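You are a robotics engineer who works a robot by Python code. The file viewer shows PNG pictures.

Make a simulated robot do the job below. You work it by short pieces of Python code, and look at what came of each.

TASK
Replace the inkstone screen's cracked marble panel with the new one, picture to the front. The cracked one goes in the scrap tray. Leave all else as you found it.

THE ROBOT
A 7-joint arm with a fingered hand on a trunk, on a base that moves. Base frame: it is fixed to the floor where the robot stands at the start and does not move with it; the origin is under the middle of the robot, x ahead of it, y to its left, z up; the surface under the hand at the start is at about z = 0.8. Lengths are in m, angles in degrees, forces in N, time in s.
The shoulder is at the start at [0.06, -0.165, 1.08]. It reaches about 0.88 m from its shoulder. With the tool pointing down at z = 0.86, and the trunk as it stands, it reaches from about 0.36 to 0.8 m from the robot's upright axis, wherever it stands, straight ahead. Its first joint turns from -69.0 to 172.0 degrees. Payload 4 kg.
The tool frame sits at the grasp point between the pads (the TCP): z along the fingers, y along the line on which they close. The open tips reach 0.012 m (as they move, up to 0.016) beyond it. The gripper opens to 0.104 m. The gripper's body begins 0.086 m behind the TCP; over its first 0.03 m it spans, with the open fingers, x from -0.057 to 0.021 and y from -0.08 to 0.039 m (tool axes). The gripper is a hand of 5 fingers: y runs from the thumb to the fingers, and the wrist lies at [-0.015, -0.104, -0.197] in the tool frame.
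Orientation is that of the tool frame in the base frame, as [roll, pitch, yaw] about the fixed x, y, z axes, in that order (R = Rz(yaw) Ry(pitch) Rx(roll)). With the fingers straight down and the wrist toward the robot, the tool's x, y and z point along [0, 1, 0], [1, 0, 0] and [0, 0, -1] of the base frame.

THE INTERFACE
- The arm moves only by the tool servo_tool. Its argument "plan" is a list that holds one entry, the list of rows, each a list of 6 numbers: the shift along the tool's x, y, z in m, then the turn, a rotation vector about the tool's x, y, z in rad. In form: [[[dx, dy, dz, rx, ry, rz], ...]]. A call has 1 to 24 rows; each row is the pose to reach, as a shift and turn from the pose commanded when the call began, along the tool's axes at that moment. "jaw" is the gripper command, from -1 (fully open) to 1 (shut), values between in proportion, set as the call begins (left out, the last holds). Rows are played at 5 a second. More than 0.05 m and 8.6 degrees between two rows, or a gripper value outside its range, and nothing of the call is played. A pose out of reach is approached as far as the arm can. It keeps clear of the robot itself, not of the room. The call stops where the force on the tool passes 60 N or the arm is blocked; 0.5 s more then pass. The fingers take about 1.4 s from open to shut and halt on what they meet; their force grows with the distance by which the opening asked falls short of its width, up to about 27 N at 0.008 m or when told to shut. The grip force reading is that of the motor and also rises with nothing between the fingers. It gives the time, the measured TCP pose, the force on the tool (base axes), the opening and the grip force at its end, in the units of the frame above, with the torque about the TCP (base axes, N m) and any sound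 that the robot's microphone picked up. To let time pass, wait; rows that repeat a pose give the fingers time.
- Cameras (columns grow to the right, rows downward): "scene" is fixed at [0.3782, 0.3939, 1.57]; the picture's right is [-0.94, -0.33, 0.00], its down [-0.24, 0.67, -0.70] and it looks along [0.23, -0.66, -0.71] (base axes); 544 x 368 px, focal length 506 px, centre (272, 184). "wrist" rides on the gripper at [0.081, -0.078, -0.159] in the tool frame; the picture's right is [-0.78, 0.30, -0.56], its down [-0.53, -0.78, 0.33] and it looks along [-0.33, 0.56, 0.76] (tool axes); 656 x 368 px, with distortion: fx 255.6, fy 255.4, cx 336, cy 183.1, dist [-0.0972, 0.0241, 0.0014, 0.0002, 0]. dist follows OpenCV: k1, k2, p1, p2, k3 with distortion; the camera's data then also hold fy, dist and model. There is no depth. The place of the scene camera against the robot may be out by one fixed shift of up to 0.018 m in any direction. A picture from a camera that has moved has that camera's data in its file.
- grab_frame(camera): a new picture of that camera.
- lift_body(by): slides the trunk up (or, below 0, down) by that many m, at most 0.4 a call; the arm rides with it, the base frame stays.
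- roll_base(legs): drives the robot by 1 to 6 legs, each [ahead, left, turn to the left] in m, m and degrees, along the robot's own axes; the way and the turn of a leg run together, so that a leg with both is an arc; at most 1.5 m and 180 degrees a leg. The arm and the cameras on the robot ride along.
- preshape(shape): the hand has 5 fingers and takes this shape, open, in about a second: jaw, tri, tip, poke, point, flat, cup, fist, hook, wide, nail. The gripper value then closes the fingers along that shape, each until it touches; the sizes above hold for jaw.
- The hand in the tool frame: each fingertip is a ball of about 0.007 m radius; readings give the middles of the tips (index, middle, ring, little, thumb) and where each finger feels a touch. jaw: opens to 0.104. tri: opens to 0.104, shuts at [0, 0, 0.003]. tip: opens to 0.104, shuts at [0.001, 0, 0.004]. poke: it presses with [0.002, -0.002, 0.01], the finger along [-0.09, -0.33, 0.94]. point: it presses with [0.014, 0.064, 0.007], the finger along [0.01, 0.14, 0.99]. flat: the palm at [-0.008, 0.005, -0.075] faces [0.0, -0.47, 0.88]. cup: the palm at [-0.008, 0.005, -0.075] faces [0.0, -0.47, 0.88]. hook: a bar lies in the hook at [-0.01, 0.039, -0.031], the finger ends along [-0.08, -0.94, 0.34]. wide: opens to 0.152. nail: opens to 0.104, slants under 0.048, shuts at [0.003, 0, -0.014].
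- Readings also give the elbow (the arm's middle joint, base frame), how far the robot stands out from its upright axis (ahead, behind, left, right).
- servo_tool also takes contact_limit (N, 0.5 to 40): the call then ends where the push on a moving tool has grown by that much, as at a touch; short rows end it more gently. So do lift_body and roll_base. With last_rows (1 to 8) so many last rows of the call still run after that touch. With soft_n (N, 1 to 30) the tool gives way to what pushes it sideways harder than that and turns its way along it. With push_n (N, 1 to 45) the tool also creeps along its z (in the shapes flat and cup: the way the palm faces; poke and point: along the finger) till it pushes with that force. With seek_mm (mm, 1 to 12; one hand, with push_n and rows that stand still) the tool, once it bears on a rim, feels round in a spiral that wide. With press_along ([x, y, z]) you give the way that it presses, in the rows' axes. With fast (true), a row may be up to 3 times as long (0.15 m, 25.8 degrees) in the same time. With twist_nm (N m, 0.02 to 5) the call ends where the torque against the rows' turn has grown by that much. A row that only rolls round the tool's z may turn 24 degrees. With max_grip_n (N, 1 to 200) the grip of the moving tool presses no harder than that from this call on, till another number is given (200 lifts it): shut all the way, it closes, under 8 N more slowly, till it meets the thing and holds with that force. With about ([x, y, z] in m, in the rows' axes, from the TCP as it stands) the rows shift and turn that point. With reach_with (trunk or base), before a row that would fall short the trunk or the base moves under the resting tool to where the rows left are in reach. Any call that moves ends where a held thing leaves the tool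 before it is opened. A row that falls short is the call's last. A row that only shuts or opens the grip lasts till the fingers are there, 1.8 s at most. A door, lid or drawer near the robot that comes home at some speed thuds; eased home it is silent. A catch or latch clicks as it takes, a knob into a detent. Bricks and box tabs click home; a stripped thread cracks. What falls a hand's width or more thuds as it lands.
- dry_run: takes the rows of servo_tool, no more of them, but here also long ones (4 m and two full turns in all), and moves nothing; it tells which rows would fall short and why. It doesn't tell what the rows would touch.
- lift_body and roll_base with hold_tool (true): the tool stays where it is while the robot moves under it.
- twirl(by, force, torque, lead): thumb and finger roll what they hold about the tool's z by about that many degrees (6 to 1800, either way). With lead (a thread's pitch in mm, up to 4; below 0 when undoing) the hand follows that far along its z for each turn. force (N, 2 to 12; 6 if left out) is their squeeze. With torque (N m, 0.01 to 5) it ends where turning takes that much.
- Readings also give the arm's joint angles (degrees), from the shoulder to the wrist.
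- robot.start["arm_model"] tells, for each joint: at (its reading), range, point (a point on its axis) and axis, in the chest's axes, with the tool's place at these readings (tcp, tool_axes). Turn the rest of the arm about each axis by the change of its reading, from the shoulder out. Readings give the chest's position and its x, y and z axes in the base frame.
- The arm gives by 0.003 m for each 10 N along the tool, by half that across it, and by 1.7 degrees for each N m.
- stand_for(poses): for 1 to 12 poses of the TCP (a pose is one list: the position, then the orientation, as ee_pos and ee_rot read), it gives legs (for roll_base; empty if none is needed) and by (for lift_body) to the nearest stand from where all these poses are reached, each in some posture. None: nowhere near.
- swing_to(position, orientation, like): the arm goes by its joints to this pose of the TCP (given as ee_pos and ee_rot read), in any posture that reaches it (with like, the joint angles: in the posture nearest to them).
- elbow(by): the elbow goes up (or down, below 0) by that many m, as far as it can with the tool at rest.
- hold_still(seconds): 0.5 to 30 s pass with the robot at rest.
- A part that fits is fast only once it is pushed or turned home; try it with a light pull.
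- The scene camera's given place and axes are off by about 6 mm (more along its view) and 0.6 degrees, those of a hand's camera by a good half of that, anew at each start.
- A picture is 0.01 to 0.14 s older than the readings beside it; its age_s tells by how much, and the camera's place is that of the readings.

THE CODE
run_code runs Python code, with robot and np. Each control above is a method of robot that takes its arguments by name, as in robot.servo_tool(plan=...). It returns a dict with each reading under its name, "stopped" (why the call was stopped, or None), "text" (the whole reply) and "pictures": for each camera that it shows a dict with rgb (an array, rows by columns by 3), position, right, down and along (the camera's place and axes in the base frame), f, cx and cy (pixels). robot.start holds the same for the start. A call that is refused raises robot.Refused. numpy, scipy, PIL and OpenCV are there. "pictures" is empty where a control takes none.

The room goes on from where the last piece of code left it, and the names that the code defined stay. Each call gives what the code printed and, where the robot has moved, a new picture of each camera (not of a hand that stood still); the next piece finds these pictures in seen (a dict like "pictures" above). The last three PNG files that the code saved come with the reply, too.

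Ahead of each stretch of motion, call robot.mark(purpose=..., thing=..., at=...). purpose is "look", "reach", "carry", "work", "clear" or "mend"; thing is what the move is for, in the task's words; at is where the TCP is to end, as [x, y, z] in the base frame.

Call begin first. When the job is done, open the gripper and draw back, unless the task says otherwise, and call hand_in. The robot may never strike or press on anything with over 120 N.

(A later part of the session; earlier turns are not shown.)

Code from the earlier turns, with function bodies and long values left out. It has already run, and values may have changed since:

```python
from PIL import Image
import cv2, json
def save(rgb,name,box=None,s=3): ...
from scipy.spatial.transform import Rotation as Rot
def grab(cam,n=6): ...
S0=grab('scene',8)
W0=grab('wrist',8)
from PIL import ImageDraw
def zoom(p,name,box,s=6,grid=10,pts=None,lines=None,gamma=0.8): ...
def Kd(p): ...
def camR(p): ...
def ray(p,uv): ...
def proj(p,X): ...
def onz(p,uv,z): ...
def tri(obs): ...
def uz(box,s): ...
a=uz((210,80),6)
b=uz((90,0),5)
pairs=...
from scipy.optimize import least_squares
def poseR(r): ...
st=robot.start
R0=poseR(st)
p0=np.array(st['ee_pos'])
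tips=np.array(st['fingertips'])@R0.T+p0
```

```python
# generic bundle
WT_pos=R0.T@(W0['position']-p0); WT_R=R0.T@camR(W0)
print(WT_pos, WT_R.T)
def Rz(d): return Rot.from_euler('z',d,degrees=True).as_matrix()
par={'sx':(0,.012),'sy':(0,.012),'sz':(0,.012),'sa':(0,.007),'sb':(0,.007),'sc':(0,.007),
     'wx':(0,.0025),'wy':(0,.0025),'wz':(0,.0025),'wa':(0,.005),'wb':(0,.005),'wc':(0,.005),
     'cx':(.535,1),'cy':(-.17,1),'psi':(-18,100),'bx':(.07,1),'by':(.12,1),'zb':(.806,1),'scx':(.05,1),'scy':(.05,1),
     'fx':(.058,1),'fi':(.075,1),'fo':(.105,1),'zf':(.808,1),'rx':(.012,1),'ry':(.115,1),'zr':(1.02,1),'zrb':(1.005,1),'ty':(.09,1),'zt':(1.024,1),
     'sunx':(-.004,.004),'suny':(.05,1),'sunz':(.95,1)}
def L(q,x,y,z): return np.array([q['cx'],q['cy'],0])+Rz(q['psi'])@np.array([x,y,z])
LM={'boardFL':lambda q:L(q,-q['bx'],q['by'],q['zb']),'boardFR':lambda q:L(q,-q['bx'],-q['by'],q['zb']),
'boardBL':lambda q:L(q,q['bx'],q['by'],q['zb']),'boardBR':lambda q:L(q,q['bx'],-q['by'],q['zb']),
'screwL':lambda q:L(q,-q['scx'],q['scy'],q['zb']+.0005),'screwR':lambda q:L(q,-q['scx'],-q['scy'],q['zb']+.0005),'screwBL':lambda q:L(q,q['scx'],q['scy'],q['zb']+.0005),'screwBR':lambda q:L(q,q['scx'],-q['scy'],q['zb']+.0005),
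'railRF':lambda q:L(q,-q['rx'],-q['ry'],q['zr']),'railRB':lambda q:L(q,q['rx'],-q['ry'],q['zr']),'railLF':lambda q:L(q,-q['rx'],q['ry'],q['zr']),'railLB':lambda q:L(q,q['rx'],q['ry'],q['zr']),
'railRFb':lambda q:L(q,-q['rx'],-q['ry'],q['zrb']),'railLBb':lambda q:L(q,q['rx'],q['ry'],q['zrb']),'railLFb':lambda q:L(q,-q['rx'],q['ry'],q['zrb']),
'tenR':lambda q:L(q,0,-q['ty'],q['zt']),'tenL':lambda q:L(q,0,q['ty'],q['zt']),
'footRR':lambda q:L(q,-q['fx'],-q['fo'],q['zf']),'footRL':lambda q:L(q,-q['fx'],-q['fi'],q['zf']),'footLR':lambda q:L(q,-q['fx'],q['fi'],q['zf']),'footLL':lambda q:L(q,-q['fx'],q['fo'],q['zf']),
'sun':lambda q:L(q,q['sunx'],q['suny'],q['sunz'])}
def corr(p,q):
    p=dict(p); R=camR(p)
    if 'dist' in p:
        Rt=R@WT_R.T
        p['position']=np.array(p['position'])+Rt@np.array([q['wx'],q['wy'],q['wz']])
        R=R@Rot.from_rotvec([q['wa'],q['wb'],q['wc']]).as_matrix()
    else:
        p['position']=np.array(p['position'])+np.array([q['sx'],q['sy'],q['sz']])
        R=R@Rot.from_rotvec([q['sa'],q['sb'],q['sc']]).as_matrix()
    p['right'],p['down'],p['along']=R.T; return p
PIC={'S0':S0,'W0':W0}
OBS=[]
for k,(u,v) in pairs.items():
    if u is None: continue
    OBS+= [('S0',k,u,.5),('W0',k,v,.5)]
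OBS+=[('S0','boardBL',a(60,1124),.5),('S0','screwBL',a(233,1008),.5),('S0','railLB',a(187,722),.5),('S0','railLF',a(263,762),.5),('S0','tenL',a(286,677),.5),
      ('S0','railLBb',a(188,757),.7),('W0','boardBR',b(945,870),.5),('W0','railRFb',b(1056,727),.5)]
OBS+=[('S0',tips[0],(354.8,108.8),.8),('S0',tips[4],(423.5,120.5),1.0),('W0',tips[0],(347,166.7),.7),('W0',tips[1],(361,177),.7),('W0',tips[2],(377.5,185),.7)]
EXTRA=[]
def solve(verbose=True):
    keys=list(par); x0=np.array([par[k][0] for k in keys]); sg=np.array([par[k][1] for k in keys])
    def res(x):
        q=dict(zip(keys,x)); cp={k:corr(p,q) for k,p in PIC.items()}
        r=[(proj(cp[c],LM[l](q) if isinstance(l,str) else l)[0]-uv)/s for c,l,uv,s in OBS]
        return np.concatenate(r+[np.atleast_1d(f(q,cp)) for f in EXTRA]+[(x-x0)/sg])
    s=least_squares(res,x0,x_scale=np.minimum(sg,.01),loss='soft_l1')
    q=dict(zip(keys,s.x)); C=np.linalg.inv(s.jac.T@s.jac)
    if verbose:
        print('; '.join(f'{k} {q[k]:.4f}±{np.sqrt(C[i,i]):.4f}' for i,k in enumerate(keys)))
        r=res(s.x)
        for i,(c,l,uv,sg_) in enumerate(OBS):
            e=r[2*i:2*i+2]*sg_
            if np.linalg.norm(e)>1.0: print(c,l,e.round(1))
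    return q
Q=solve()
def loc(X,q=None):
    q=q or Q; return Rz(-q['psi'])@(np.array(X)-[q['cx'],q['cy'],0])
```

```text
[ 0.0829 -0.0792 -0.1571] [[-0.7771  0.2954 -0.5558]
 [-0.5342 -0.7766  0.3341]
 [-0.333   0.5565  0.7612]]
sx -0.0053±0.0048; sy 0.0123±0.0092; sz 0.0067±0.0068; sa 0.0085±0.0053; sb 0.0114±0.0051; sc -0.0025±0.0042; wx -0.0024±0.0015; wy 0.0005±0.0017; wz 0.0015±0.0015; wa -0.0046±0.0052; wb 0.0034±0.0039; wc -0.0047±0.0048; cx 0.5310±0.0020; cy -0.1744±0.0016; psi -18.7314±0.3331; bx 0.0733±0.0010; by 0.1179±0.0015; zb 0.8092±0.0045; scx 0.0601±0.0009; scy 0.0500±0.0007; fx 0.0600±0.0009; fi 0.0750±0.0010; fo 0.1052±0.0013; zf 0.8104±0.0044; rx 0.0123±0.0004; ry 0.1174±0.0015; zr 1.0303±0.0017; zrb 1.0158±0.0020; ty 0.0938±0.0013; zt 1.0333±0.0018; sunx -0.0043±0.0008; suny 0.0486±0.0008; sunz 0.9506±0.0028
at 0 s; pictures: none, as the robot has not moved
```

```python
def ortho(p,name,z=0.80,xr=(-.2,.35),yr=(-.65,.4),ppm=1400,grid=.05):
    H=int((xr[1]-xr[0])*ppm);W=int((yr[1]-yr[0])*ppm)
    xs=xr[1]-(np.arange(H)+.5)/ppm; ys=yr[1]-(np.arange(W)+.5)/ppm
    X,Y=np.meshgrid(xs,ys,indexing='ij')
    Pw=np.stack([X,Y,np.full_like(X,z)],-1).reshape(-1,3)@Rz(Q['psi']).T+[Q['cx'],Q['cy'],0]
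    uv=fproj(p,Pw).reshape(H,W,2).astype(np.float32)
    im=Image.fromarray(cv2.remap(p['rgb'],uv[...,0],uv[...,1],cv2.INTER_CUBIC)); d=ImageDraw.Draw(im)
    for x in np.arange(np.ceil(xr[0]/grid)*grid,xr[1],grid):
        d.text((2,(xr[1]-x)*ppm-5),f'{x:.3f}',fill=(0,255,255))
        for y in np.arange(np.ceil(yr[0]/grid)*grid,yr[1],grid):
            u,v=(yr[1]-y)*ppm,(xr[1]-x)*ppm; d.ellipse([u-1.5,v-1.5,u+1.5,v+1.5],fill=(0,255,255))
    for y in np.arange(np.ceil(yr[0]/grid)*grid,yr[1],grid): d.text(((yr[1]-y)*ppm-12,2),f'{y:.3f}',fill=(0,255,255))
    im.save(name)
def fproj(p,X):
    K,d=Kd(p); Xc=(X-p['position'])@camR(p); x=Xc[:,0]/Xc[:,2]; y=Xc[:,1]/Xc[:,2]; r2=x*x+y*y
    f=1+d[0]*r2+d[1]*r2*r2
    xd=x*f+2*d[2]*x*y+d[3]*(r2+2*x*x); yd=y*f+d[2]*(r2+2*y*y)+2*d[3]*x*y
    uv=np.stack([K[0,0]*xd+K[0,2],K[1,1]*yd+K[1,2]],-1); uv[Xc[:,2]<=0.01]=-100; return uv
Sc=corr(S0,Q); Wc=corr(W0,Q)
ortho(Sc,'a.png'); ortho(Wc,'b.png')
# new panel
a2=uz((270,0),6); b2=uz((190,130),5)
for n,uv in [('TLfront',a(470,277)),('TLback',a(453,266)),('TRfront',a(742,60)),('TRback',a(728,50))]:
    print(n,[loc(onz(Sc,uv,z)) for z in (.93,.94,.95)])
print('bottom left',loc(onz(Wc,b2(657,262),.805)),loc(onz(Wc,b2(655,243),.805)))
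print('top edge',[loc(onz(Wc,b2(1020,335),z)) for z in (.93,.94,.95)])
```

```text
TLfront [array([ 0.1348, -0.1709,  0.93  ]), array([ 0.1275, -0.1605,  0.94  ]), array([ 0.1202, -0.1502,  0.95  ])]
TLback [array([ 0.143 , -0.1721,  0.93  ]), array([ 0.1355, -0.1617,  0.94  ]), array([ 0.1281, -0.1514,  0.95  ])]
TRfront [array([ 0.1326, -0.338 ,  0.93  ]), array([ 0.1254, -0.3251,  0.94  ]), array([ 0.1181, -0.3122,  0.95  ])]
TRback [array([ 0.1403, -0.3403,  0.93  ]), array([ 0.1329, -0.3273,  0.94  ]), array([ 0.1255, -0.3143,  0.95  ])]
bottom left [ 0.1373 -0.1829  0.805 ] [ 0.1427 -0.177   0.805 ]
top edge [array([ 0.1381, -0.2703,  0.93  ]), array([ 0.1271, -0.2653,  0.94  ]), array([ 0.116 , -0.2603,  0.95  ])]
at 0 s; pictures: a.png, b.png
```

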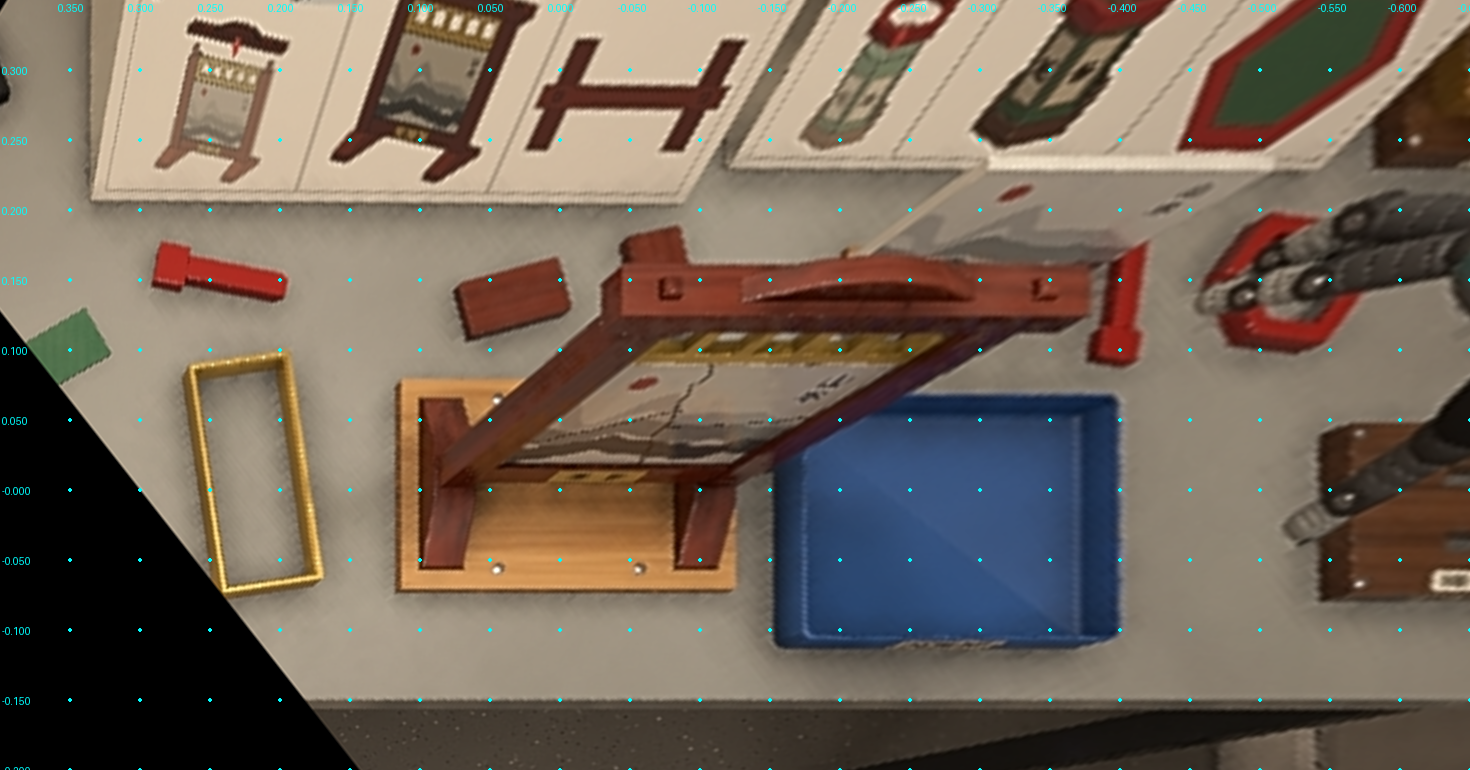

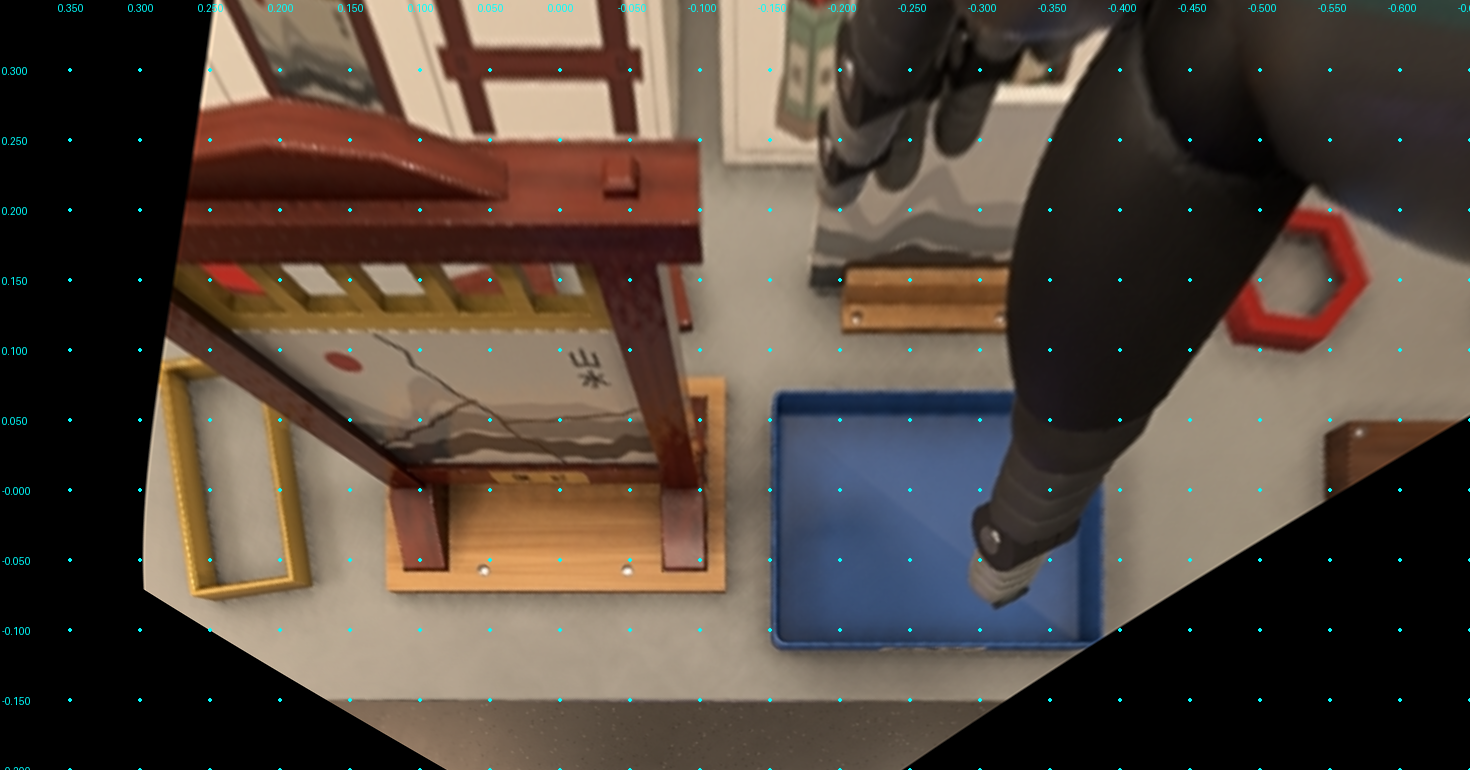

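```python
from scipy.spatial.transform import Slerp
from scipy.interpolate import PchipInterpolator
F={'cx':Q['cx'],'cy':Q['cy'],'psi':Q['psi']}   # working frame (fixed from now on unless refit)
def Wd(x,y,z): return L(F,x,y,z)
def lo(X): return loc(X,F)
RD=np.array([[0,1,0],[1,0,0],[0,0,-1.]]).T
def TR(yaw=0,tilt=0,roll=0):
    # tilt>0: fingers point forward; roll: about the screen's normal
    return Rz(F['psi']+yaw)@Rot.from_euler('x',roll,degrees=True).as_matrix()@Rot.from_euler('y',-tilt,degrees=True).as_matrix()@RD
CMD={'p':p0.copy(),'R':R0.copy()}
LAST={'r':st}
def rows_of(poses):
    return [list(map(float,np.r_[CMD['R'].T@(p-CMD['p']),Rot.from_matrix(CMD['R'].T@R).as_rotvec()])) for p,R in poses]
def eul(R): return Rot.from_matrix(R).as_euler('xyz',degrees=True)
def dry(poses):
    r=robot.dry_run(plan=[rows_of(poses)]); print(r['text']); return r
keys=[(Wd(0,0,1.09),TR()),(Wd(0,0,1.04),TR()),(Wd(0,0,1.09),TR()),(Wd(-.11,.19,1.0),TR()),(Wd(-.11,.19,.82),TR()),(Wd(-.10,-.03,.83),TR()),(Wd(-.1,0,1.08),TR()),(Wd(0,0,.965),TR()),(Wd(0,0,1.16),TR()),
      (Wd(.04,-.265,1.1),TR()),(Wd(.04,-.265,.915),TR()),(Wd(-.015,-.265,.90),TR(tilt=30)),(Wd(-.05,-.265,.865),TR(tilt=55)),(Wd(-.09,-.265,.865),TR(tilt=50)),(Wd(.14,-.26,1.0),TR()),(Wd(.14,-.26,.915),TR())]
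r=dry(keys)
print(robot.stand_for(poses=[list(map(float,np.r_[p,eul(R)])) for p,R in keys[1:2]+keys[4:6]+keys[7:9]+keys[10:]])['text'])
```

```text
would fall short: row 4, 5, 6 (row 4: joint 1, 2 at its end (1 is at the shoulder); short by 0.095 m and 0.0 degrees; another posture of the arm reaches the last pose; with reach_with the robot looks for a place from which the rows are in reach)
fingertips at the last pose, as now bent (base frame): [[0.636, -0.477, 0.913], [0.632, -0.494, 0.912], [0.626, -0.51, 0.916], [0.619, -0.523, 0.935], [0.523, -0.445, 0.914]]
legs: []
by: 0.0
at 0 s; pictures: scene, wrist
```

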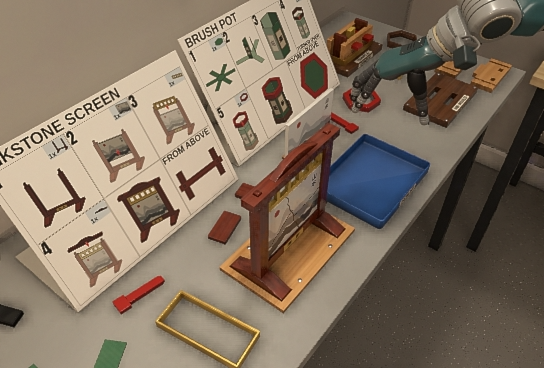

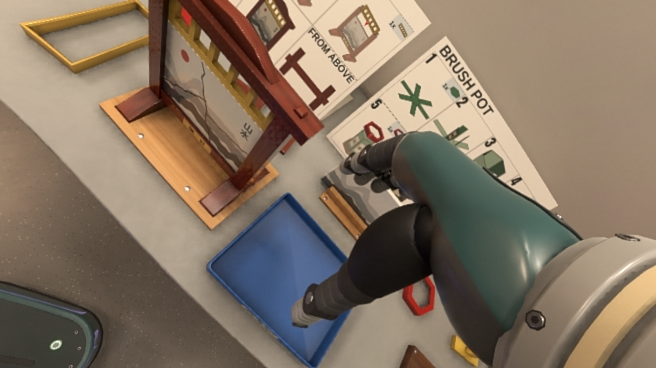

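```python
AM=st['arm_model']
def fk(qd,full=False):
    T=np.eye(4); pts=[]
    for i in range(7):
        ax=np.array(AM['axis'][i]);ax/=np.linalg.norm(ax);pt=np.array(AM['point'][i])
        pts.append((T@np.r_[pt,1])[:3])
        R=Rot.from_rotvec(ax*np.radians(qd[i]-AM['at'][i])).as_matrix()
        M=np.eye(4);M[:3,:3]=R;M[:3,3]=pt-R@pt; T=T@M
    p=(T@np.r_[AM['tcp'],1])[:3]; R=T[:3,:3]@np.array(AM['tool_axes']).T
    return (p,R,np.array(pts)) if full else (p,R)
CH=np.array(st['chest position']); CA=np.array(st['chest axes']).T
rng=np.array(AM['range'])
def ik(p,R,q0,dz=0,w=1e-4):
    pc=CA.T@(p-CH-[0,0,dz]);Rc=CA.T@R
    def f(q):
        a_,b_=fk(q); return np.r_[a_-pc,.2*Rot.from_matrix(Rc.T@b_).as_rotvec(),w*np.radians(q-q0)*10]
    s=least_squares(f,np.clip(q0,rng[:,0]+.1,rng[:,1]-.1),bounds=(rng[:,0],rng[:,1]))
    return s.x,np.linalg.norm(s.fun[:6])
qq=np.array(AM['at'])
for p,R in keys:
    qq,e=ik(p,R,qq); print(lo(p).round(3),qq.round(0),round(e,4),(CA@fk(qq,True)[2][3]+CH).round(2))
for tgt in [(-.11,.19),(-.11,.12),(-.11,.05),(-.11,-.03),(-.11,-.1)]:
    print(tgt); r=robot.dry_run(plan=[rows_of([(Wd(0,0,1.06),TR()),(Wd(-.1,0,1.06),TR()),(Wd(*tgt,.95),TR()),(Wd(*tgt,.82),TR())])]); print(r['text'].split('\n')[0])
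```

```text
[0.   0.   1.09] [-20. 147.  33. 108. 105. -59.  71.] 0.0 [ 0.17 -0.34  1.35]
[0.   0.   1.04] [-23. 147.  31. 113.  97. -55.  79.] 0.0 [ 0.19 -0.34  1.34]
[0.   0.   1.09] [-20. 146.  34. 108. 104. -60.  72.] 0.0 [ 0.18 -0.34  1.35]
[-0.11  0.19  1.  ] [-66. 147.  86. 120.  75. -86. 104.] 0.0509 [ 0.33 -0.33  1.2 ]
[-0.11  0.19  0.82] [-66. 147.  56. 125.  57. -60. 119.] 0.082 [ 0.33 -0.34  1.19]
[-0.1  -0.03  0.83] [-58. 128.  41. 139.  47. -72. 115.] 0.0 [ 0.26 -0.42  1.18]
[-0.1   0.    1.08] [-34. 130.  67. 125.  93. -87.  88.] 0.0 [ 0.2  -0.41  1.27]
[0.    0.    0.965] [-51. 130.  57. 118.  74. -73.  87.] 0.0 [ 0.25 -0.41  1.22]
[0.   0.   1.16] [-38. 136.  69.  99.  94. -88.  67.] 0.0 [ 0.22 -0.39  1.28]
[ 0.04  -0.265  1.1  ] [-35. 100.  66.  98.  82. -88.  33.] 0.0 [ 0.11 -0.5   1.14]
[ 0.04  -0.265  0.915] [-47.  89.  53. 110.  68. -67.  42.] 0.0 [ 0.07 -0.5   1.08]
[-0.015 -0.265  0.9  ] [-44.  56.  47. 135.  26. -52.  48.] 0.0 [-0.05 -0.46  0.95]
[-0.05  -0.265  0.865] [-38.  20.  35. 134.   1. -17.  34.] 0.0 [-0.12 -0.29  0.82]
[-0.09  -0.265  0.865] [-47.  19.  39. 141.   4. -20.  36.] 0.0 [-0.16 -0.29  0.85]
[ 0.14 -0.26  1.  ] [-50. 108.  58.  84.  82. -65.  32.] 0.0 [ 0.16 -0.48  1.15]
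[ 0.14  -0.26   0.915] [-58. 106.  54.  88.  78. -55.  37.] 0.0 [ 0.16 -0.49  1.13]
(-0.11, 0.19)
would fall short: row 3, 4 (row 3: joint 1, 2 at its end (1 is at the shoulder); short by 0.094 m and 0.0 degrees; another posture of the arm reaches the last pose; with reach_with the robot looks for a place from which the rows are in reach)
(-0.11, 0.12)
would fall short: row 3, 4 (row 3: joint 1, 2 at its end (1 is at the shoulder); short by 0.017 m and 0.0 degrees; another posture of the arm reaches the last pose; with reach_with the robot looks for a place from which the rows are in reach)
(-0.11, 0.05)
every row is in reach
(-0.11, -0.03)
every row is in reach
(-0.11, -0.1)
would fall short: row 4 (row 4: joint 4 at its end (1 is at the shoulder); short by 0.118 m and 0.0 degrees; another posture of the arm reaches the last pose; with reach_with the robot looks for a place from which the rows are in reach)
at 0 s; pictures: scene, wrist
```

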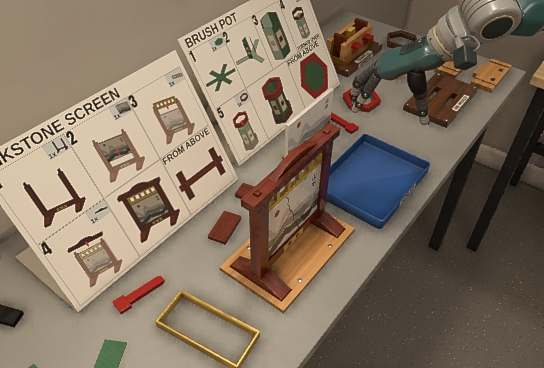

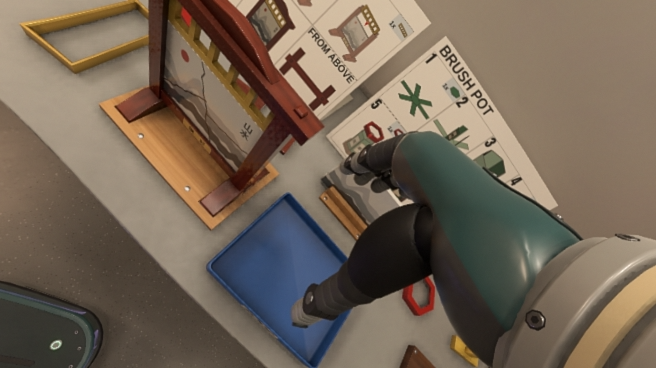

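```python
def route(railY=.17,latY=-.05):
    A=[(Wd(0,0,1.09),TR()),(Wd(0,0,1.04),TR()),(Wd(0,0,1.08),TR()),(Wd(-.09,railY*.4,1.05),TR()),(Wd(-.11,railY,.92),TR()),(Wd(-.11,railY,.82),TR()),(Wd(-.11,railY,.95),TR()),(Wd(-.08,.05,1.06),TR()),(Wd(0,0,1.06),TR()),
       (Wd(-.1,latY,1.05),TR()),(Wd(-.10,latY,.83),TR()),(Wd(-.1,latY,1.05),TR()),(Wd(0,0,1.05),TR()),(Wd(0,0,.965),TR()),(Wd(0,0,1.16),TR()),
      (Wd(.04,-.265,1.1),TR()),(Wd(.04,-.265,.915),TR()),(Wd(-.015,-.265,.90),TR(tilt=30)),(Wd(-.05,-.265,.865),TR(tilt=55)),(Wd(-.09,-.265,.865),TR(tilt=50)),(Wd(.1,-.26,1.0),TR()),(Wd(.14,-.26,.915),TR())]
    return A
def shifted(A,dx,dy,dth,dz):
    Ri=Rz(-dth); return [(Ri@(p-[dx,dy,dz]),Ri@R) for p,R in A]
def margins(A):
    qq=np.array(AM['at']); out=[]
    mid=rng.mean(1); half=(rng[:,1]-rng[:,0])/2
    for p,R in A:
        pc=CA.T@(p-CH);Rc=CA.T@R; q0=qq.copy()
        def f(q):
            a_,b_=fk(q); return np.r_[a_-pc,.2*Rot.from_matrix(Rc.T@b_).as_rotvec(),3e-4*np.radians(q-q0),2e-3*((q-mid)/half)**5]
        s=least_squares(f,np.clip(q0,rng[:,0]+.1,rng[:,1]-.1),bounds=(rng[:,0],rng[:,1]),max_nfev=40); qq=s.x
        out.append((np.min(np.r_[qq-rng[:,0],rng[:,1]-qq]),np.linalg.norm(s.fun[:6])))
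    return np.array(out)
for c in [(0,0,0,0),(0,0,0,.15),(0,0,0,.25),(0,.1,0,.15),(-.08,.03,0,.1),(-.06,.12,0,.1),(-.06,.12,-18,.1),(-.1,.1,0,0)]:
    A=shifted(route(),*c)
    t=[]
    for part in (A[:13],A[12:]):
        try: t.append(robot.dry_run(plan=[rows_of(part)])['text'].split('\n')[0][:150])
        except robot.Refused as e: t.append(str(e))
    m=margins(A); print(c,m[:,0].round(0).astype(int),m[:,1].max().round(3)); print('   ',t)
```

```text
(0, 0, 0, 0) [13 14 14  6  0  0  0  8 14 12  4 12 14 14 11 37 34  9 10  3 28 44] 0.069
    ['would fall short: row 5, 6, 7, 8 (row 5: joint 1, 2 at its end (1 is at the shoulder); short by 0.094 m and 0.0 degrees; another posture of the arm re', 'every row is in reach']
(0, 0, 0, 0.15) [13 11 13  3  0  0  0  6 12  3  0  3 12  7 14 35 37 21 32 26 42 53] 0.142
    ['would fall short: row 5, 6, 7, 8, 11 (row 5: joint 1, 2 at its end (1 is at the shoulder); short by 0.132 m and 0.0 degrees; another posture of the ar', 'every row is in reach']
(0, 0, 0, 0.25) [25 27 25 17 26 32 24 16 26  5 31  5 27 32 25 34 46 36 25 28 51 68] 0.0
    ['would fall short: row 4, 5, 6, 7, 8, 11, 12 (row 4: joint 1, 2 at its end (1 is at the shoulder); short by 0.02 m and 0.0 degrees; another posture of ', 'would fall short: row 2, 6, 7, 8, 9, 10 (row 2: joint 1, 2 at its end (1 is at the shoulder); short by 0.026 m and 0.0 degrees; another posture of the']
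(0, 0.1, 0, 0.15) [23 22 23 12  0  0  0 13 23  7 20  7 25 28 28 48 53 36 11 12 11  4] 0.086
    ['would fall short: row 5, 6, 7 (row 5: joint 1, 2 at its end (1 is at the shoulder); short by 0.038 m and 0.0 degrees; another posture of the arm reach', 'every row is in reach']
(-0.08, 0.03, 0, 0.1) [10 10 10  5  0  0  0  7 10 20  1 20 10  7 10 35 22 30 35 27 36 50] 0.11
    ['would fall short: row 5, 6, 7, 8 (row 5: joint 1, 2 at its end (1 is at the shoulder); short by 0.102 m and 0.0 degrees; another posture of the arm re', 'every row is in reach']
(-0.06, 0.12, 0, 0.1) [19 19 19 17  0  0  1 19 19 20 10 20 19 16 19 38 23 41 39 31 38 42] 0.054
    ['would fall short: row 5, 6, 7 (row 5: joint 1, 2 at its end (1 is at the shoulder); short by 0.006 m and 0.0 degrees; another posture of the arm reach', 'would fall short: row 10 (row 10: joint 1, 5 at its end (1 is at the shoulder); short by 0.01 m and 0.0 degrees; another posture of the arm reaches th']
(-0.06, 0.12, -18, 0.1) [ 0  0  0  0  0  0  0  0  0 12  0 12  0  0  0 13  0  7  0  0  0  0] 0.143
    ['would fall short: row 5, 6, 7, 8, 11 (row 5: joint 1, 2 at its end (1 is at the shoulder); short by 0.168 m and 0.0 degrees; another posture of the ar', 'would fall short: row 2, 6, 7, 8, 10 (row 2: joint 1, 2 at its end (1 is at the shoulder); short by 0.05 m and 0.0 degrees; another posture of the arm']
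(-0.1, 0.1, 0, 0) [12 14 13 12  0  0  0 13 13 27 21 26 13 13  9 27 27 38 34 26 32 32] 0.027
    ['would fall short: row 6, 7 (row 6: joint 1, 2 at its end (1 is at the shoulder); short by 0.1 m and 0.0 degrees; another posture of the arm reaches th', 'every row is in reach']
at 0 s; pictures: scene, wrist
```

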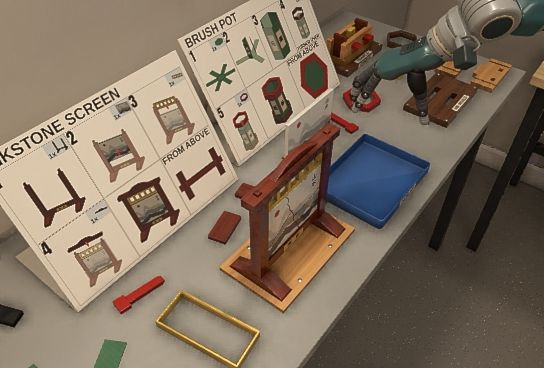

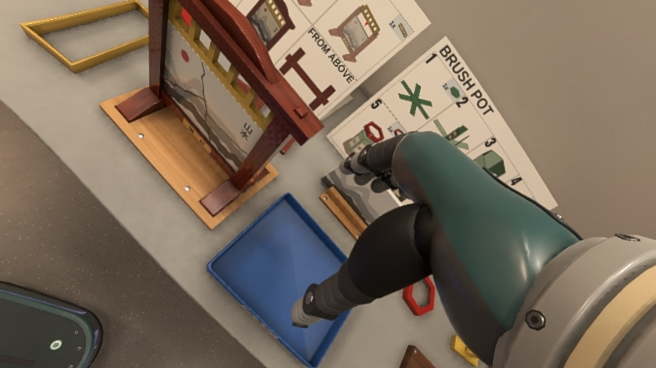

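```python
import itertools
for c in [(-.05,.2,0,0),(-.05,.2,0,.08),(-.05,.25,0,0),(-.05,.25,0,.08),(0,.22,0,.0),(0,.25,0,.08),(-.1,.2,0,0),(-.1,.2,0,.08),(-.08,.18,10,0),(-.03,.2,10,0.05),(-.03,.28,-10,0.0)]:
    A=shifted(route(),*c)
    t=[]
    for part in (A[:13],A[12:]):
        try: t.append(robot.dry_run(plan=[rows_of(part)])['text'].split('\n')[0][:110])
        except robot.Refused as e: t.append(str(e))
    m=margins(A); print(c,m[:,0].round(0).astype(int),m[:,1].max().round(3)); print('   ',t)
```

```text
(-0.05, 0.2, 0, 0) [23 25 24 26 13  8 14 27 25 33 26 33 25 26 20 30 29 47 27 30  9  0] 0.017
    ['every row is in reach', 'would fall short: row 10 (row 10: joint 1, 5 at its end (1 is at the shoulder); short by 0.04 m and 0.0 degree']
(-0.05, 0.2, 0, 0.08) [25 26 26 26  9  0 11 28 26 27 30 27 25 23 24 34 17 44 34 26  5  0] 0.033
    ['every row is in reach', 'would fall short: row 10 (row 10: joint 1, 5 at its end (1 is at the shoulder); short by 0.059 m and 0.0 degre']
(-0.05, 0.25, 0, 0) [25 28 26 30 18 13 19 31 27 39 32 37 27 28 22  9 14 46 54 50  5  5] 0.033
    ['every row is in reach', 'would fall short: row 9, 10 (row 9: joint 1 at its end (1 is at the shoulder); short by 0.015 m and 3.0 degree']
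(-0.05, 0.25, 0, 0.08) [27 28 28 30 15  1 16 33 28 33 36 33 27 26 26 20  2 43 52 48  5  5] 0.035
    ['every row is in reach', 'would fall short: row 9, 10 (row 9: joint 1 at its end (1 is at the shoulder); short by 0.017 m and 4.0 degree']
(0, 0.22, 0, 0.0) [29 33 31 24 15 13 16 27 32 27 20 27 30 35 26 37 48 48 47 40 31 23] 0.0
    ['every row is in reach', 'every row is in reach']
(0, 0.25, 0, 0.08) [34 36 36 21 16  4 15 24 36 26 29 26 36 40 25 39 55 44 50 46 31  5] 0.012
    ['every row is in reach', 'would fall short: row 10 (row 10: joint 1, 5 at its end (1 is at the shoulder); short by 0.06 m and 0.0 degree']
(-0.1, 0.2, 0, 0) [17 19 18 21  9  4 10 22 19 34 31 33 19 19 14 13 12 30 47 41  5  5] 0.032
    ['every row is in reach', 'would fall short: row 9, 10 (row 9: joint 1 at its end (1 is at the shoulder); short by 0.015 m and 3.0 degree']
(-0.1, 0.2, 0, 0.08) [19 19 19 21  6  0  7 22 19 36 15 36 19 17 18 17  1  0  0 48  0  0] 0.063
    ['would fall short: row 6 (row 6: joint 1, 2 at its end (1 is at the shoulder); short by 0.022 m and 0.0 degrees', 'would fall short: row 9, 10 (row 9: joint 1 at its end (1 is at the shoulder); short by 0.017 m and 4.0 degree']
(-0.08, 0.18, 10, 0) [29 33 31 31 19 13 20 32 32 32 25 32 30 34 25 38 55 48 44 38 32  6] 0.005
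    ['every row is in reach', 'would fall short: row 10 (row 10: joint 1, 5 at its end (1 is at the shoulder); short by 0.021 m and 0.0 degre']
(-0.03, 0.2, 10, 0.05) [36 39 37 20 15 11 15 23 39 23 22 23 31 37 20 32 49 27 14 36 43  0] 0.0
    ['every row is in reach', 'every row is in reach']
(-0.03, 0.28, -10, 0.0) [17 19 18 23 12  7 13 24 19 36 31 34 19 19 14  5  0 34 36 28  0  0] 0.065
    ['every row is in reach', 'would fall short: row 4, 5, 9, 10 (row 4: the arm is stretched; short by 0.036 m and 0.0 degrees; no clear pos']
at 0 s; pictures: scene, wrist
```

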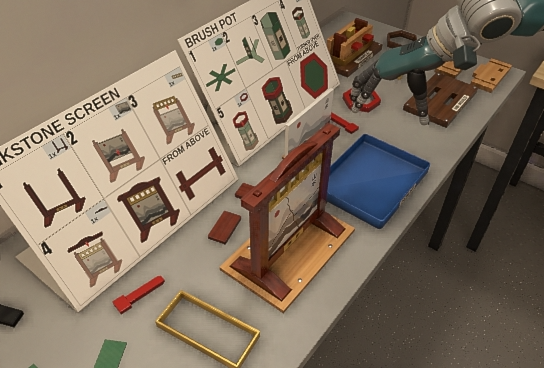

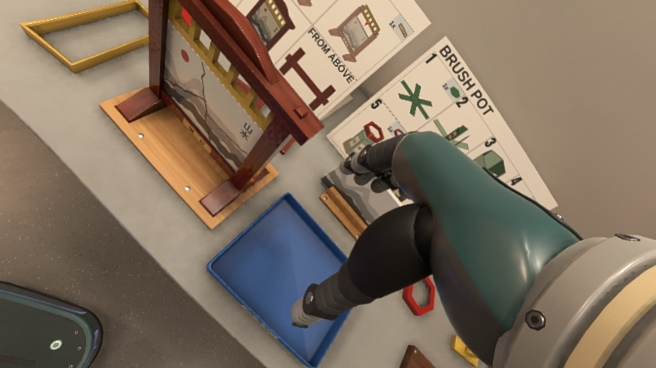

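```python
A=shifted(route(.155,-.055),0,.2,0,0)
ok=[robot.dry_run(plan=[rows_of(part)])['text'].split('\n')[0][:110] for part in (A[:13],A[12:])]; print(ok)
def show(r):
    LAST['r']=r
    f=Rz(-F['psi'])@np.array(r['wrist_force']); t=Rz(-F['psi'])@np.array(r['wrist_torque'])
    dR=Rz(-F['psi'])@poseR(r)@RD.T
    print('t',r['t'],'stopped:',r['stopped'],'| loc',lo(r['ee_pos']),'rot',Rot.from_matrix(dR).as_rotvec(degrees=True).round(2),'| F',f.round(1),'T',t.round(3),'| w',r['gripper_width'],'g',r['gripper_force'])
    skip=('t:','ee_pos','ee_rot','wrist_force','wrist_torque','gripper_','shape','elbow','trunk travel','stands out','chest axes','robot x')
    for l in r['text'].split('\n'):
        if not l.startswith(skip): print('    ',l)
def sync(r=None):
    r=r or LAST['r']; CMD['p']=np.array(r['ee_pos'],float); CMD['R']=poseR(r)
if all(o.startswith('every') for o in ok):
    robot.mark(purpose='reach',thing="the screen's top rail",at=[0.408,-0.126,1.051])
    r=robot.roll_base(legs=[[0.0,0.2,0]]); show(r); sync(); print(r['robot x, y, heading'])
```

```text
['every row is in reach', 'every row is in reach']
t 2.0 stopped: None | loc [-0.1341  0.0075  1.0514] rot [ 0.08  0.12 18.63] | F [ 1.  -0.5  0.4] T [-0.041 -0.003 -0.01 ] | w 0.1036 g 0.1
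     fingertips: [[0.0055, 0.0586, 0.0038], [-0.0109, 0.0585, 0.0037], [-0.0279, 0.0591, -0.0002], [-0.043, 0.0568, -0.0198], [0.0002, -0.059, 0.0019]]
     joint angles: [27.8, 109.1, -4.0, 124.7, 98.5, -68.5, 33.9]
     chest position: [0.0004, 0.1959, 1.0798]
[-0.0035, 0.1997, -0.0]
at 2 s; pictures: scene, wrist
```

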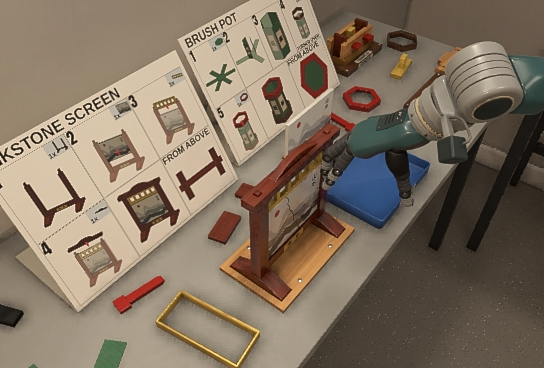

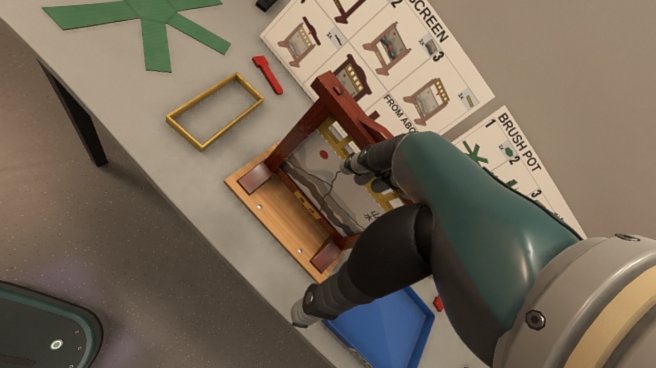

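```python
W1=grab('wrist',6); S1=grab('scene',6); PIC['W1']=W1; PIC['S1']=S1
r1=LAST['r']; print(poseR(r1).T@(W1['position']-r1['ee_pos']))
def over(p,name,box,s,names=None,**k):
    cp=corr(p,Q); names=names or list(LM)
    zoom(p,name,box,s=s,pts=[proj(cp,LM[n](Q))[0] for n in names],**k)
over(W1,'a.png',(215,60,415,290),6)
tips1=np.array(r1['fingertips'])@poseR(r1).T+r1['ee_pos']
zoom(S1,'b.png',(310,140,430,220),s=10,pts=proj(corr(S1,Q),tips1))
```

```text
[ 0.0809 -0.0773 -0.1597]
at 2 s; pictures: a.png, b.png
```

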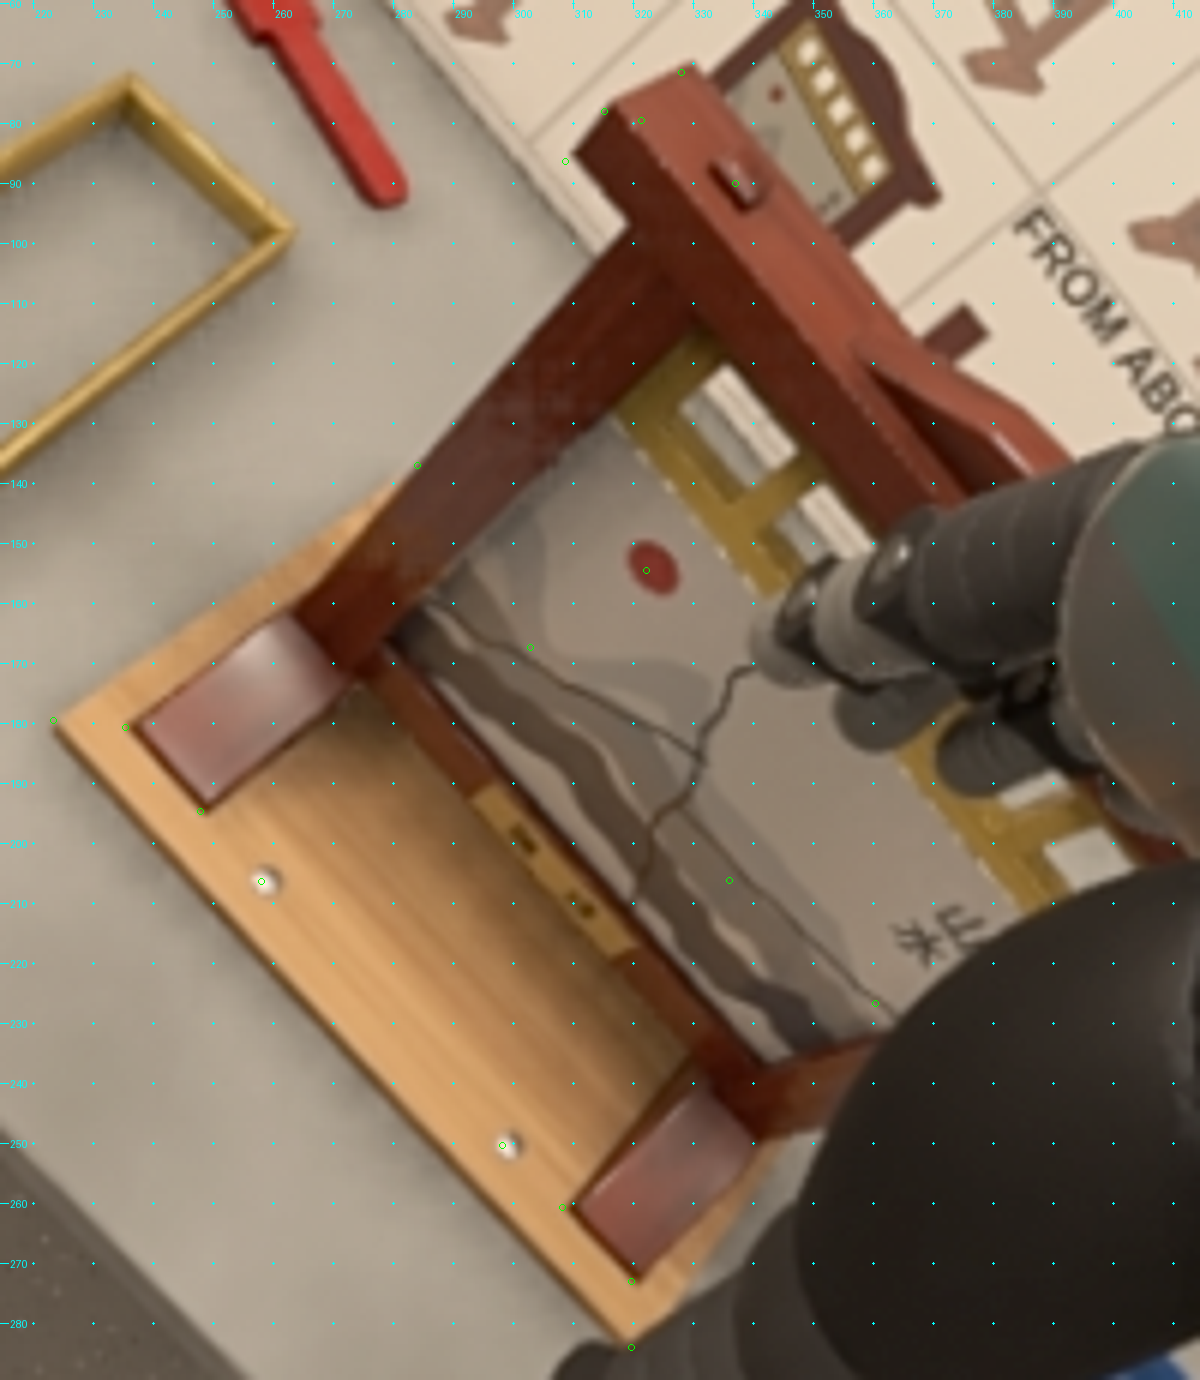

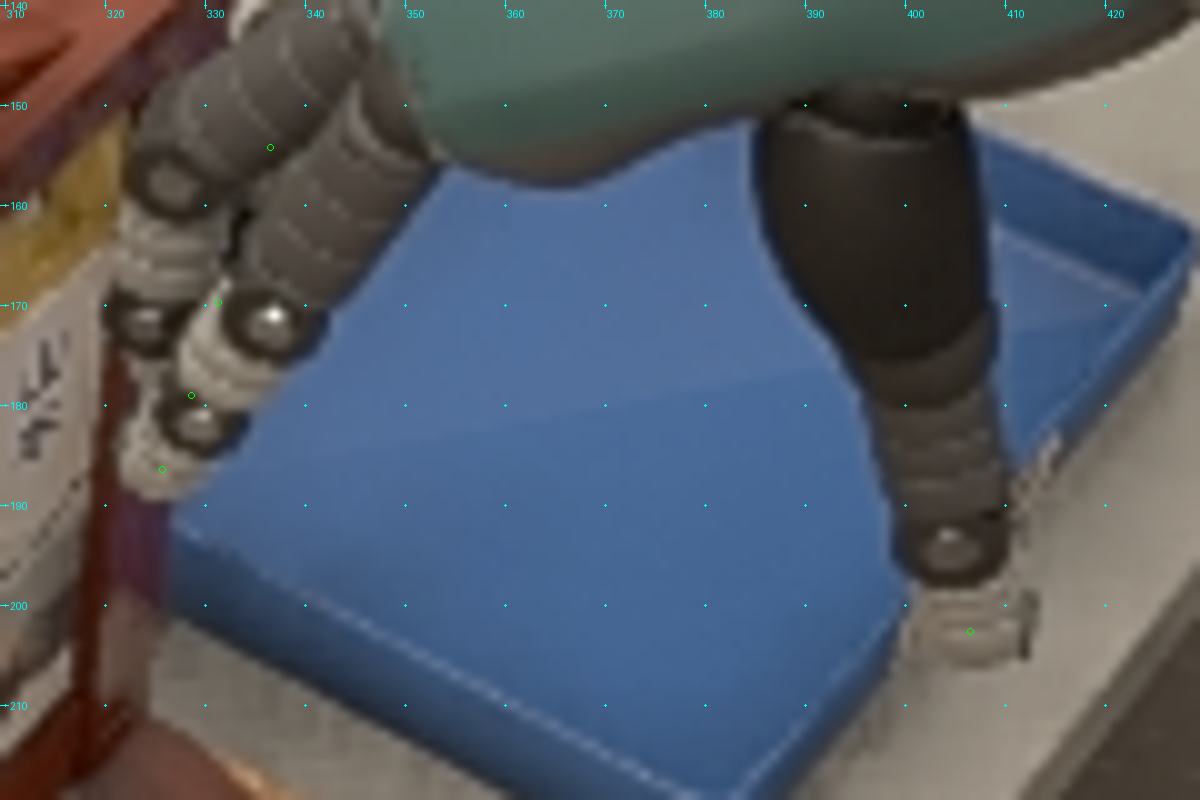

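```python
print(r1['ee_pos'],r1['ee_rot'],W1['position'],W0['position'], r1['pictures'].keys())
for i in range(3):
    g=robot.grab_frame(camera='wrist'); print(g['pictures']['wrist']['position'],g['pictures']['wrist']['along'], [k for k in g if k not in('pictures',)])
print(Rot.from_matrix(camR(W0).T@camR(W1)).as_rotvec(degrees=True))
print(seen['wrist']['position'])
```

```text
[0.4064, -0.1243, 1.0514] [-179.9, -0.1, 89.9] [ 0.3295 -0.0435  1.2114] [ 0.3289 -0.2433  1.2088] dict_keys([])
[ 0.3295 -0.0435  1.2114] [ 0.5525 -0.3334 -0.764 ] ['stopped', 'text', 'taken']
[ 0.3295 -0.0435  1.2114] [ 0.5525 -0.3334 -0.764 ] ['stopped', 'text', 'taken']
[ 0.3295 -0.0435  1.2114] [ 0.5525 -0.3334 -0.764 ] ['stopped', 'text', 'taken']
[-0.1978 -0.0057 -0.0069]
[ 0.3295 -0.0435  1.2114]
at 2 s; pictures: none, as the robot has not moved
```

```python
c=uz((215,60),6); d_=uz((310,140),10)
OBS+=[('W1','boardFL',c(54,724),.5),('W1','screwL',c(265,882),.4),('W1','screwR',c(508,1146),.4),('W1','footLL',c(131,724),.6),('W1','footLR',c(206,812),.6),('W1','footRL',c(570,1209),.6),('W1','footRR',c(638,1283),.6),
      ('W1','sun',c(653,568),.3),('W1','railLFb',c(571,153),.5),('W1','railLF',c(612,106),.7),('W1','railLB',c(688,63),.5),('W1','tenL',c(745,176),.8),
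      ('S1',tips1[0],d_(160,463),.8),('S1',tips1[4],d_(970,628),1.0)]
def addpic(name,p,sp=.001,sr=.002):
    PIC[name]=p; p['name']=name
    if 'dist' in p:
        for k in 'xyz': par[name+k]=(0,sp)
        for k in 'abc': par[name+k]=(0,sr)
_corr0=corr
def corr(p,q):
    n=p.get('name'); p2=_corr0(p,q)
    if n and n+'x' in q:
        p2['position']=p2['position']+np.array([q[n+'x'],q[n+'y'],q[n+'z']])
        p2['right'],p2['down'],p2['along']=(Rot.from_rotvec([q[n+'a'],q[n+'b'],q[n+'c']]).as_matrix()@camR(p2)).T
    return p2
addpic('W0',W0); addpic('W1',W1)
# fingertips ride with the camera: keep them as tool-frame observations
OBS=[o for o in OBS if not(o[0]=='W0' and not isinstance(o[1],str))]
WN=np.array([0.081,-0.078,-0.159])
WT_pos=np.mean([R0.T@(W0['position']-p0),poseR(r1).T@(W1['position']-r1['ee_pos']),WN],0)
def toolcam(q):
    p=dict(W0); p['position']=WT_pos+np.array([q['wx'],q['wy'],q['wz']]); R=WT_R@Rot.from_rotvec([q['wa'],q['wb'],q['wc']]).as_matrix(); p['right'],p['down'],p['along']=R.T; return p
ft=np.array(st['fingertips'])
EXTRA=[lambda q,cp:((proj(toolcam(q),ft[:3])-np.array([(347,166.7),(361,177),(377.5,185)]))/1.0).ravel()]
Q=solve()
def seg(p,pts): return [tuple(u) for u in proj(corr(p,Q),[L(Q,*x) for x in pts])]
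def wire(p):
    Ls=[]
    ys=np.linspace(-.055,.055,21)
    Ls.append(seg(p,[(-.007,y,Q['zr']+.016*(1-(y/.055)**2)) for y in ys]))
    Ls.append(seg(p,[(-.004,y,.975) for y in np.linspace(-.08,.08,9)]))
    Ls.append(seg(p,[(-.004,y,.85) for y in np.linspace(-.08,.08,9)]))
    for y in (-.1,-.08,.08,.1): Ls.append(seg(p,[(-.011,y,z) for z in np.linspace(.85,1.015,5)]))
    return Ls
zoom(W0,'a.png',(130,0,340,220),s=6,lines=wire(W0),grid=0)
zoom(S0,'b.png',(230,110,350,290),s=7,lines=wire(S0),grid=0)
zoom(W1,'c.png',(250,60,415,270),s=6,lines=wire(W1),grid=0)
```

```text
sx -0.0062±0.0032; sy 0.0126±0.0036; sz 0.0062±0.0044; sa 0.0085±0.0038; sb 0.0108±0.0037; sc -0.0035±0.0032; wx -0.0020±0.0012; wy 0.0003±0.0015; wz 0.0034±0.0015; wa -0.0041±0.0039; wb 0.0010±0.0030; wc -0.0044±0.0036; cx 0.5303±0.0011; cy -0.1735±0.0013; psi -18.6829±0.2547; bx 0.0733±0.0006; by 0.1176±0.0008; zb 0.8091±0.0028; scx 0.0600±0.0006; scy 0.0499±0.0005; fx 0.0598±0.0006; fi 0.0749±0.0006; fo 0.1051±0.0008; zf 0.8106±0.0028; rx 0.0123±0.0003; ry 0.1174±0.0007; zr 1.0302±0.0015; zrb 1.0158±0.0017; ty 0.0938±0.0007; zt 1.0332±0.0016; sunx -0.0040±0.0007; suny 0.0485±0.0005; sunz 0.9502±0.0020; W0x 0.0005±0.0009; W0y -0.0000±0.0009; W0z 0.0010±0.0011; W0a -0.0008±0.0020; W0b 0.0002±0.0018; W0c 0.0006±0.0019; W1x 0.0002±0.0009; W1y -0.0001±0.0008; W1z -0.0009±0.0011; W1a 0.0002±0.0018; W1b -0.0003±0.0018; W1c -0.0002±0.0018
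at 2 s; pictures: a.png, b.png, c.png
```

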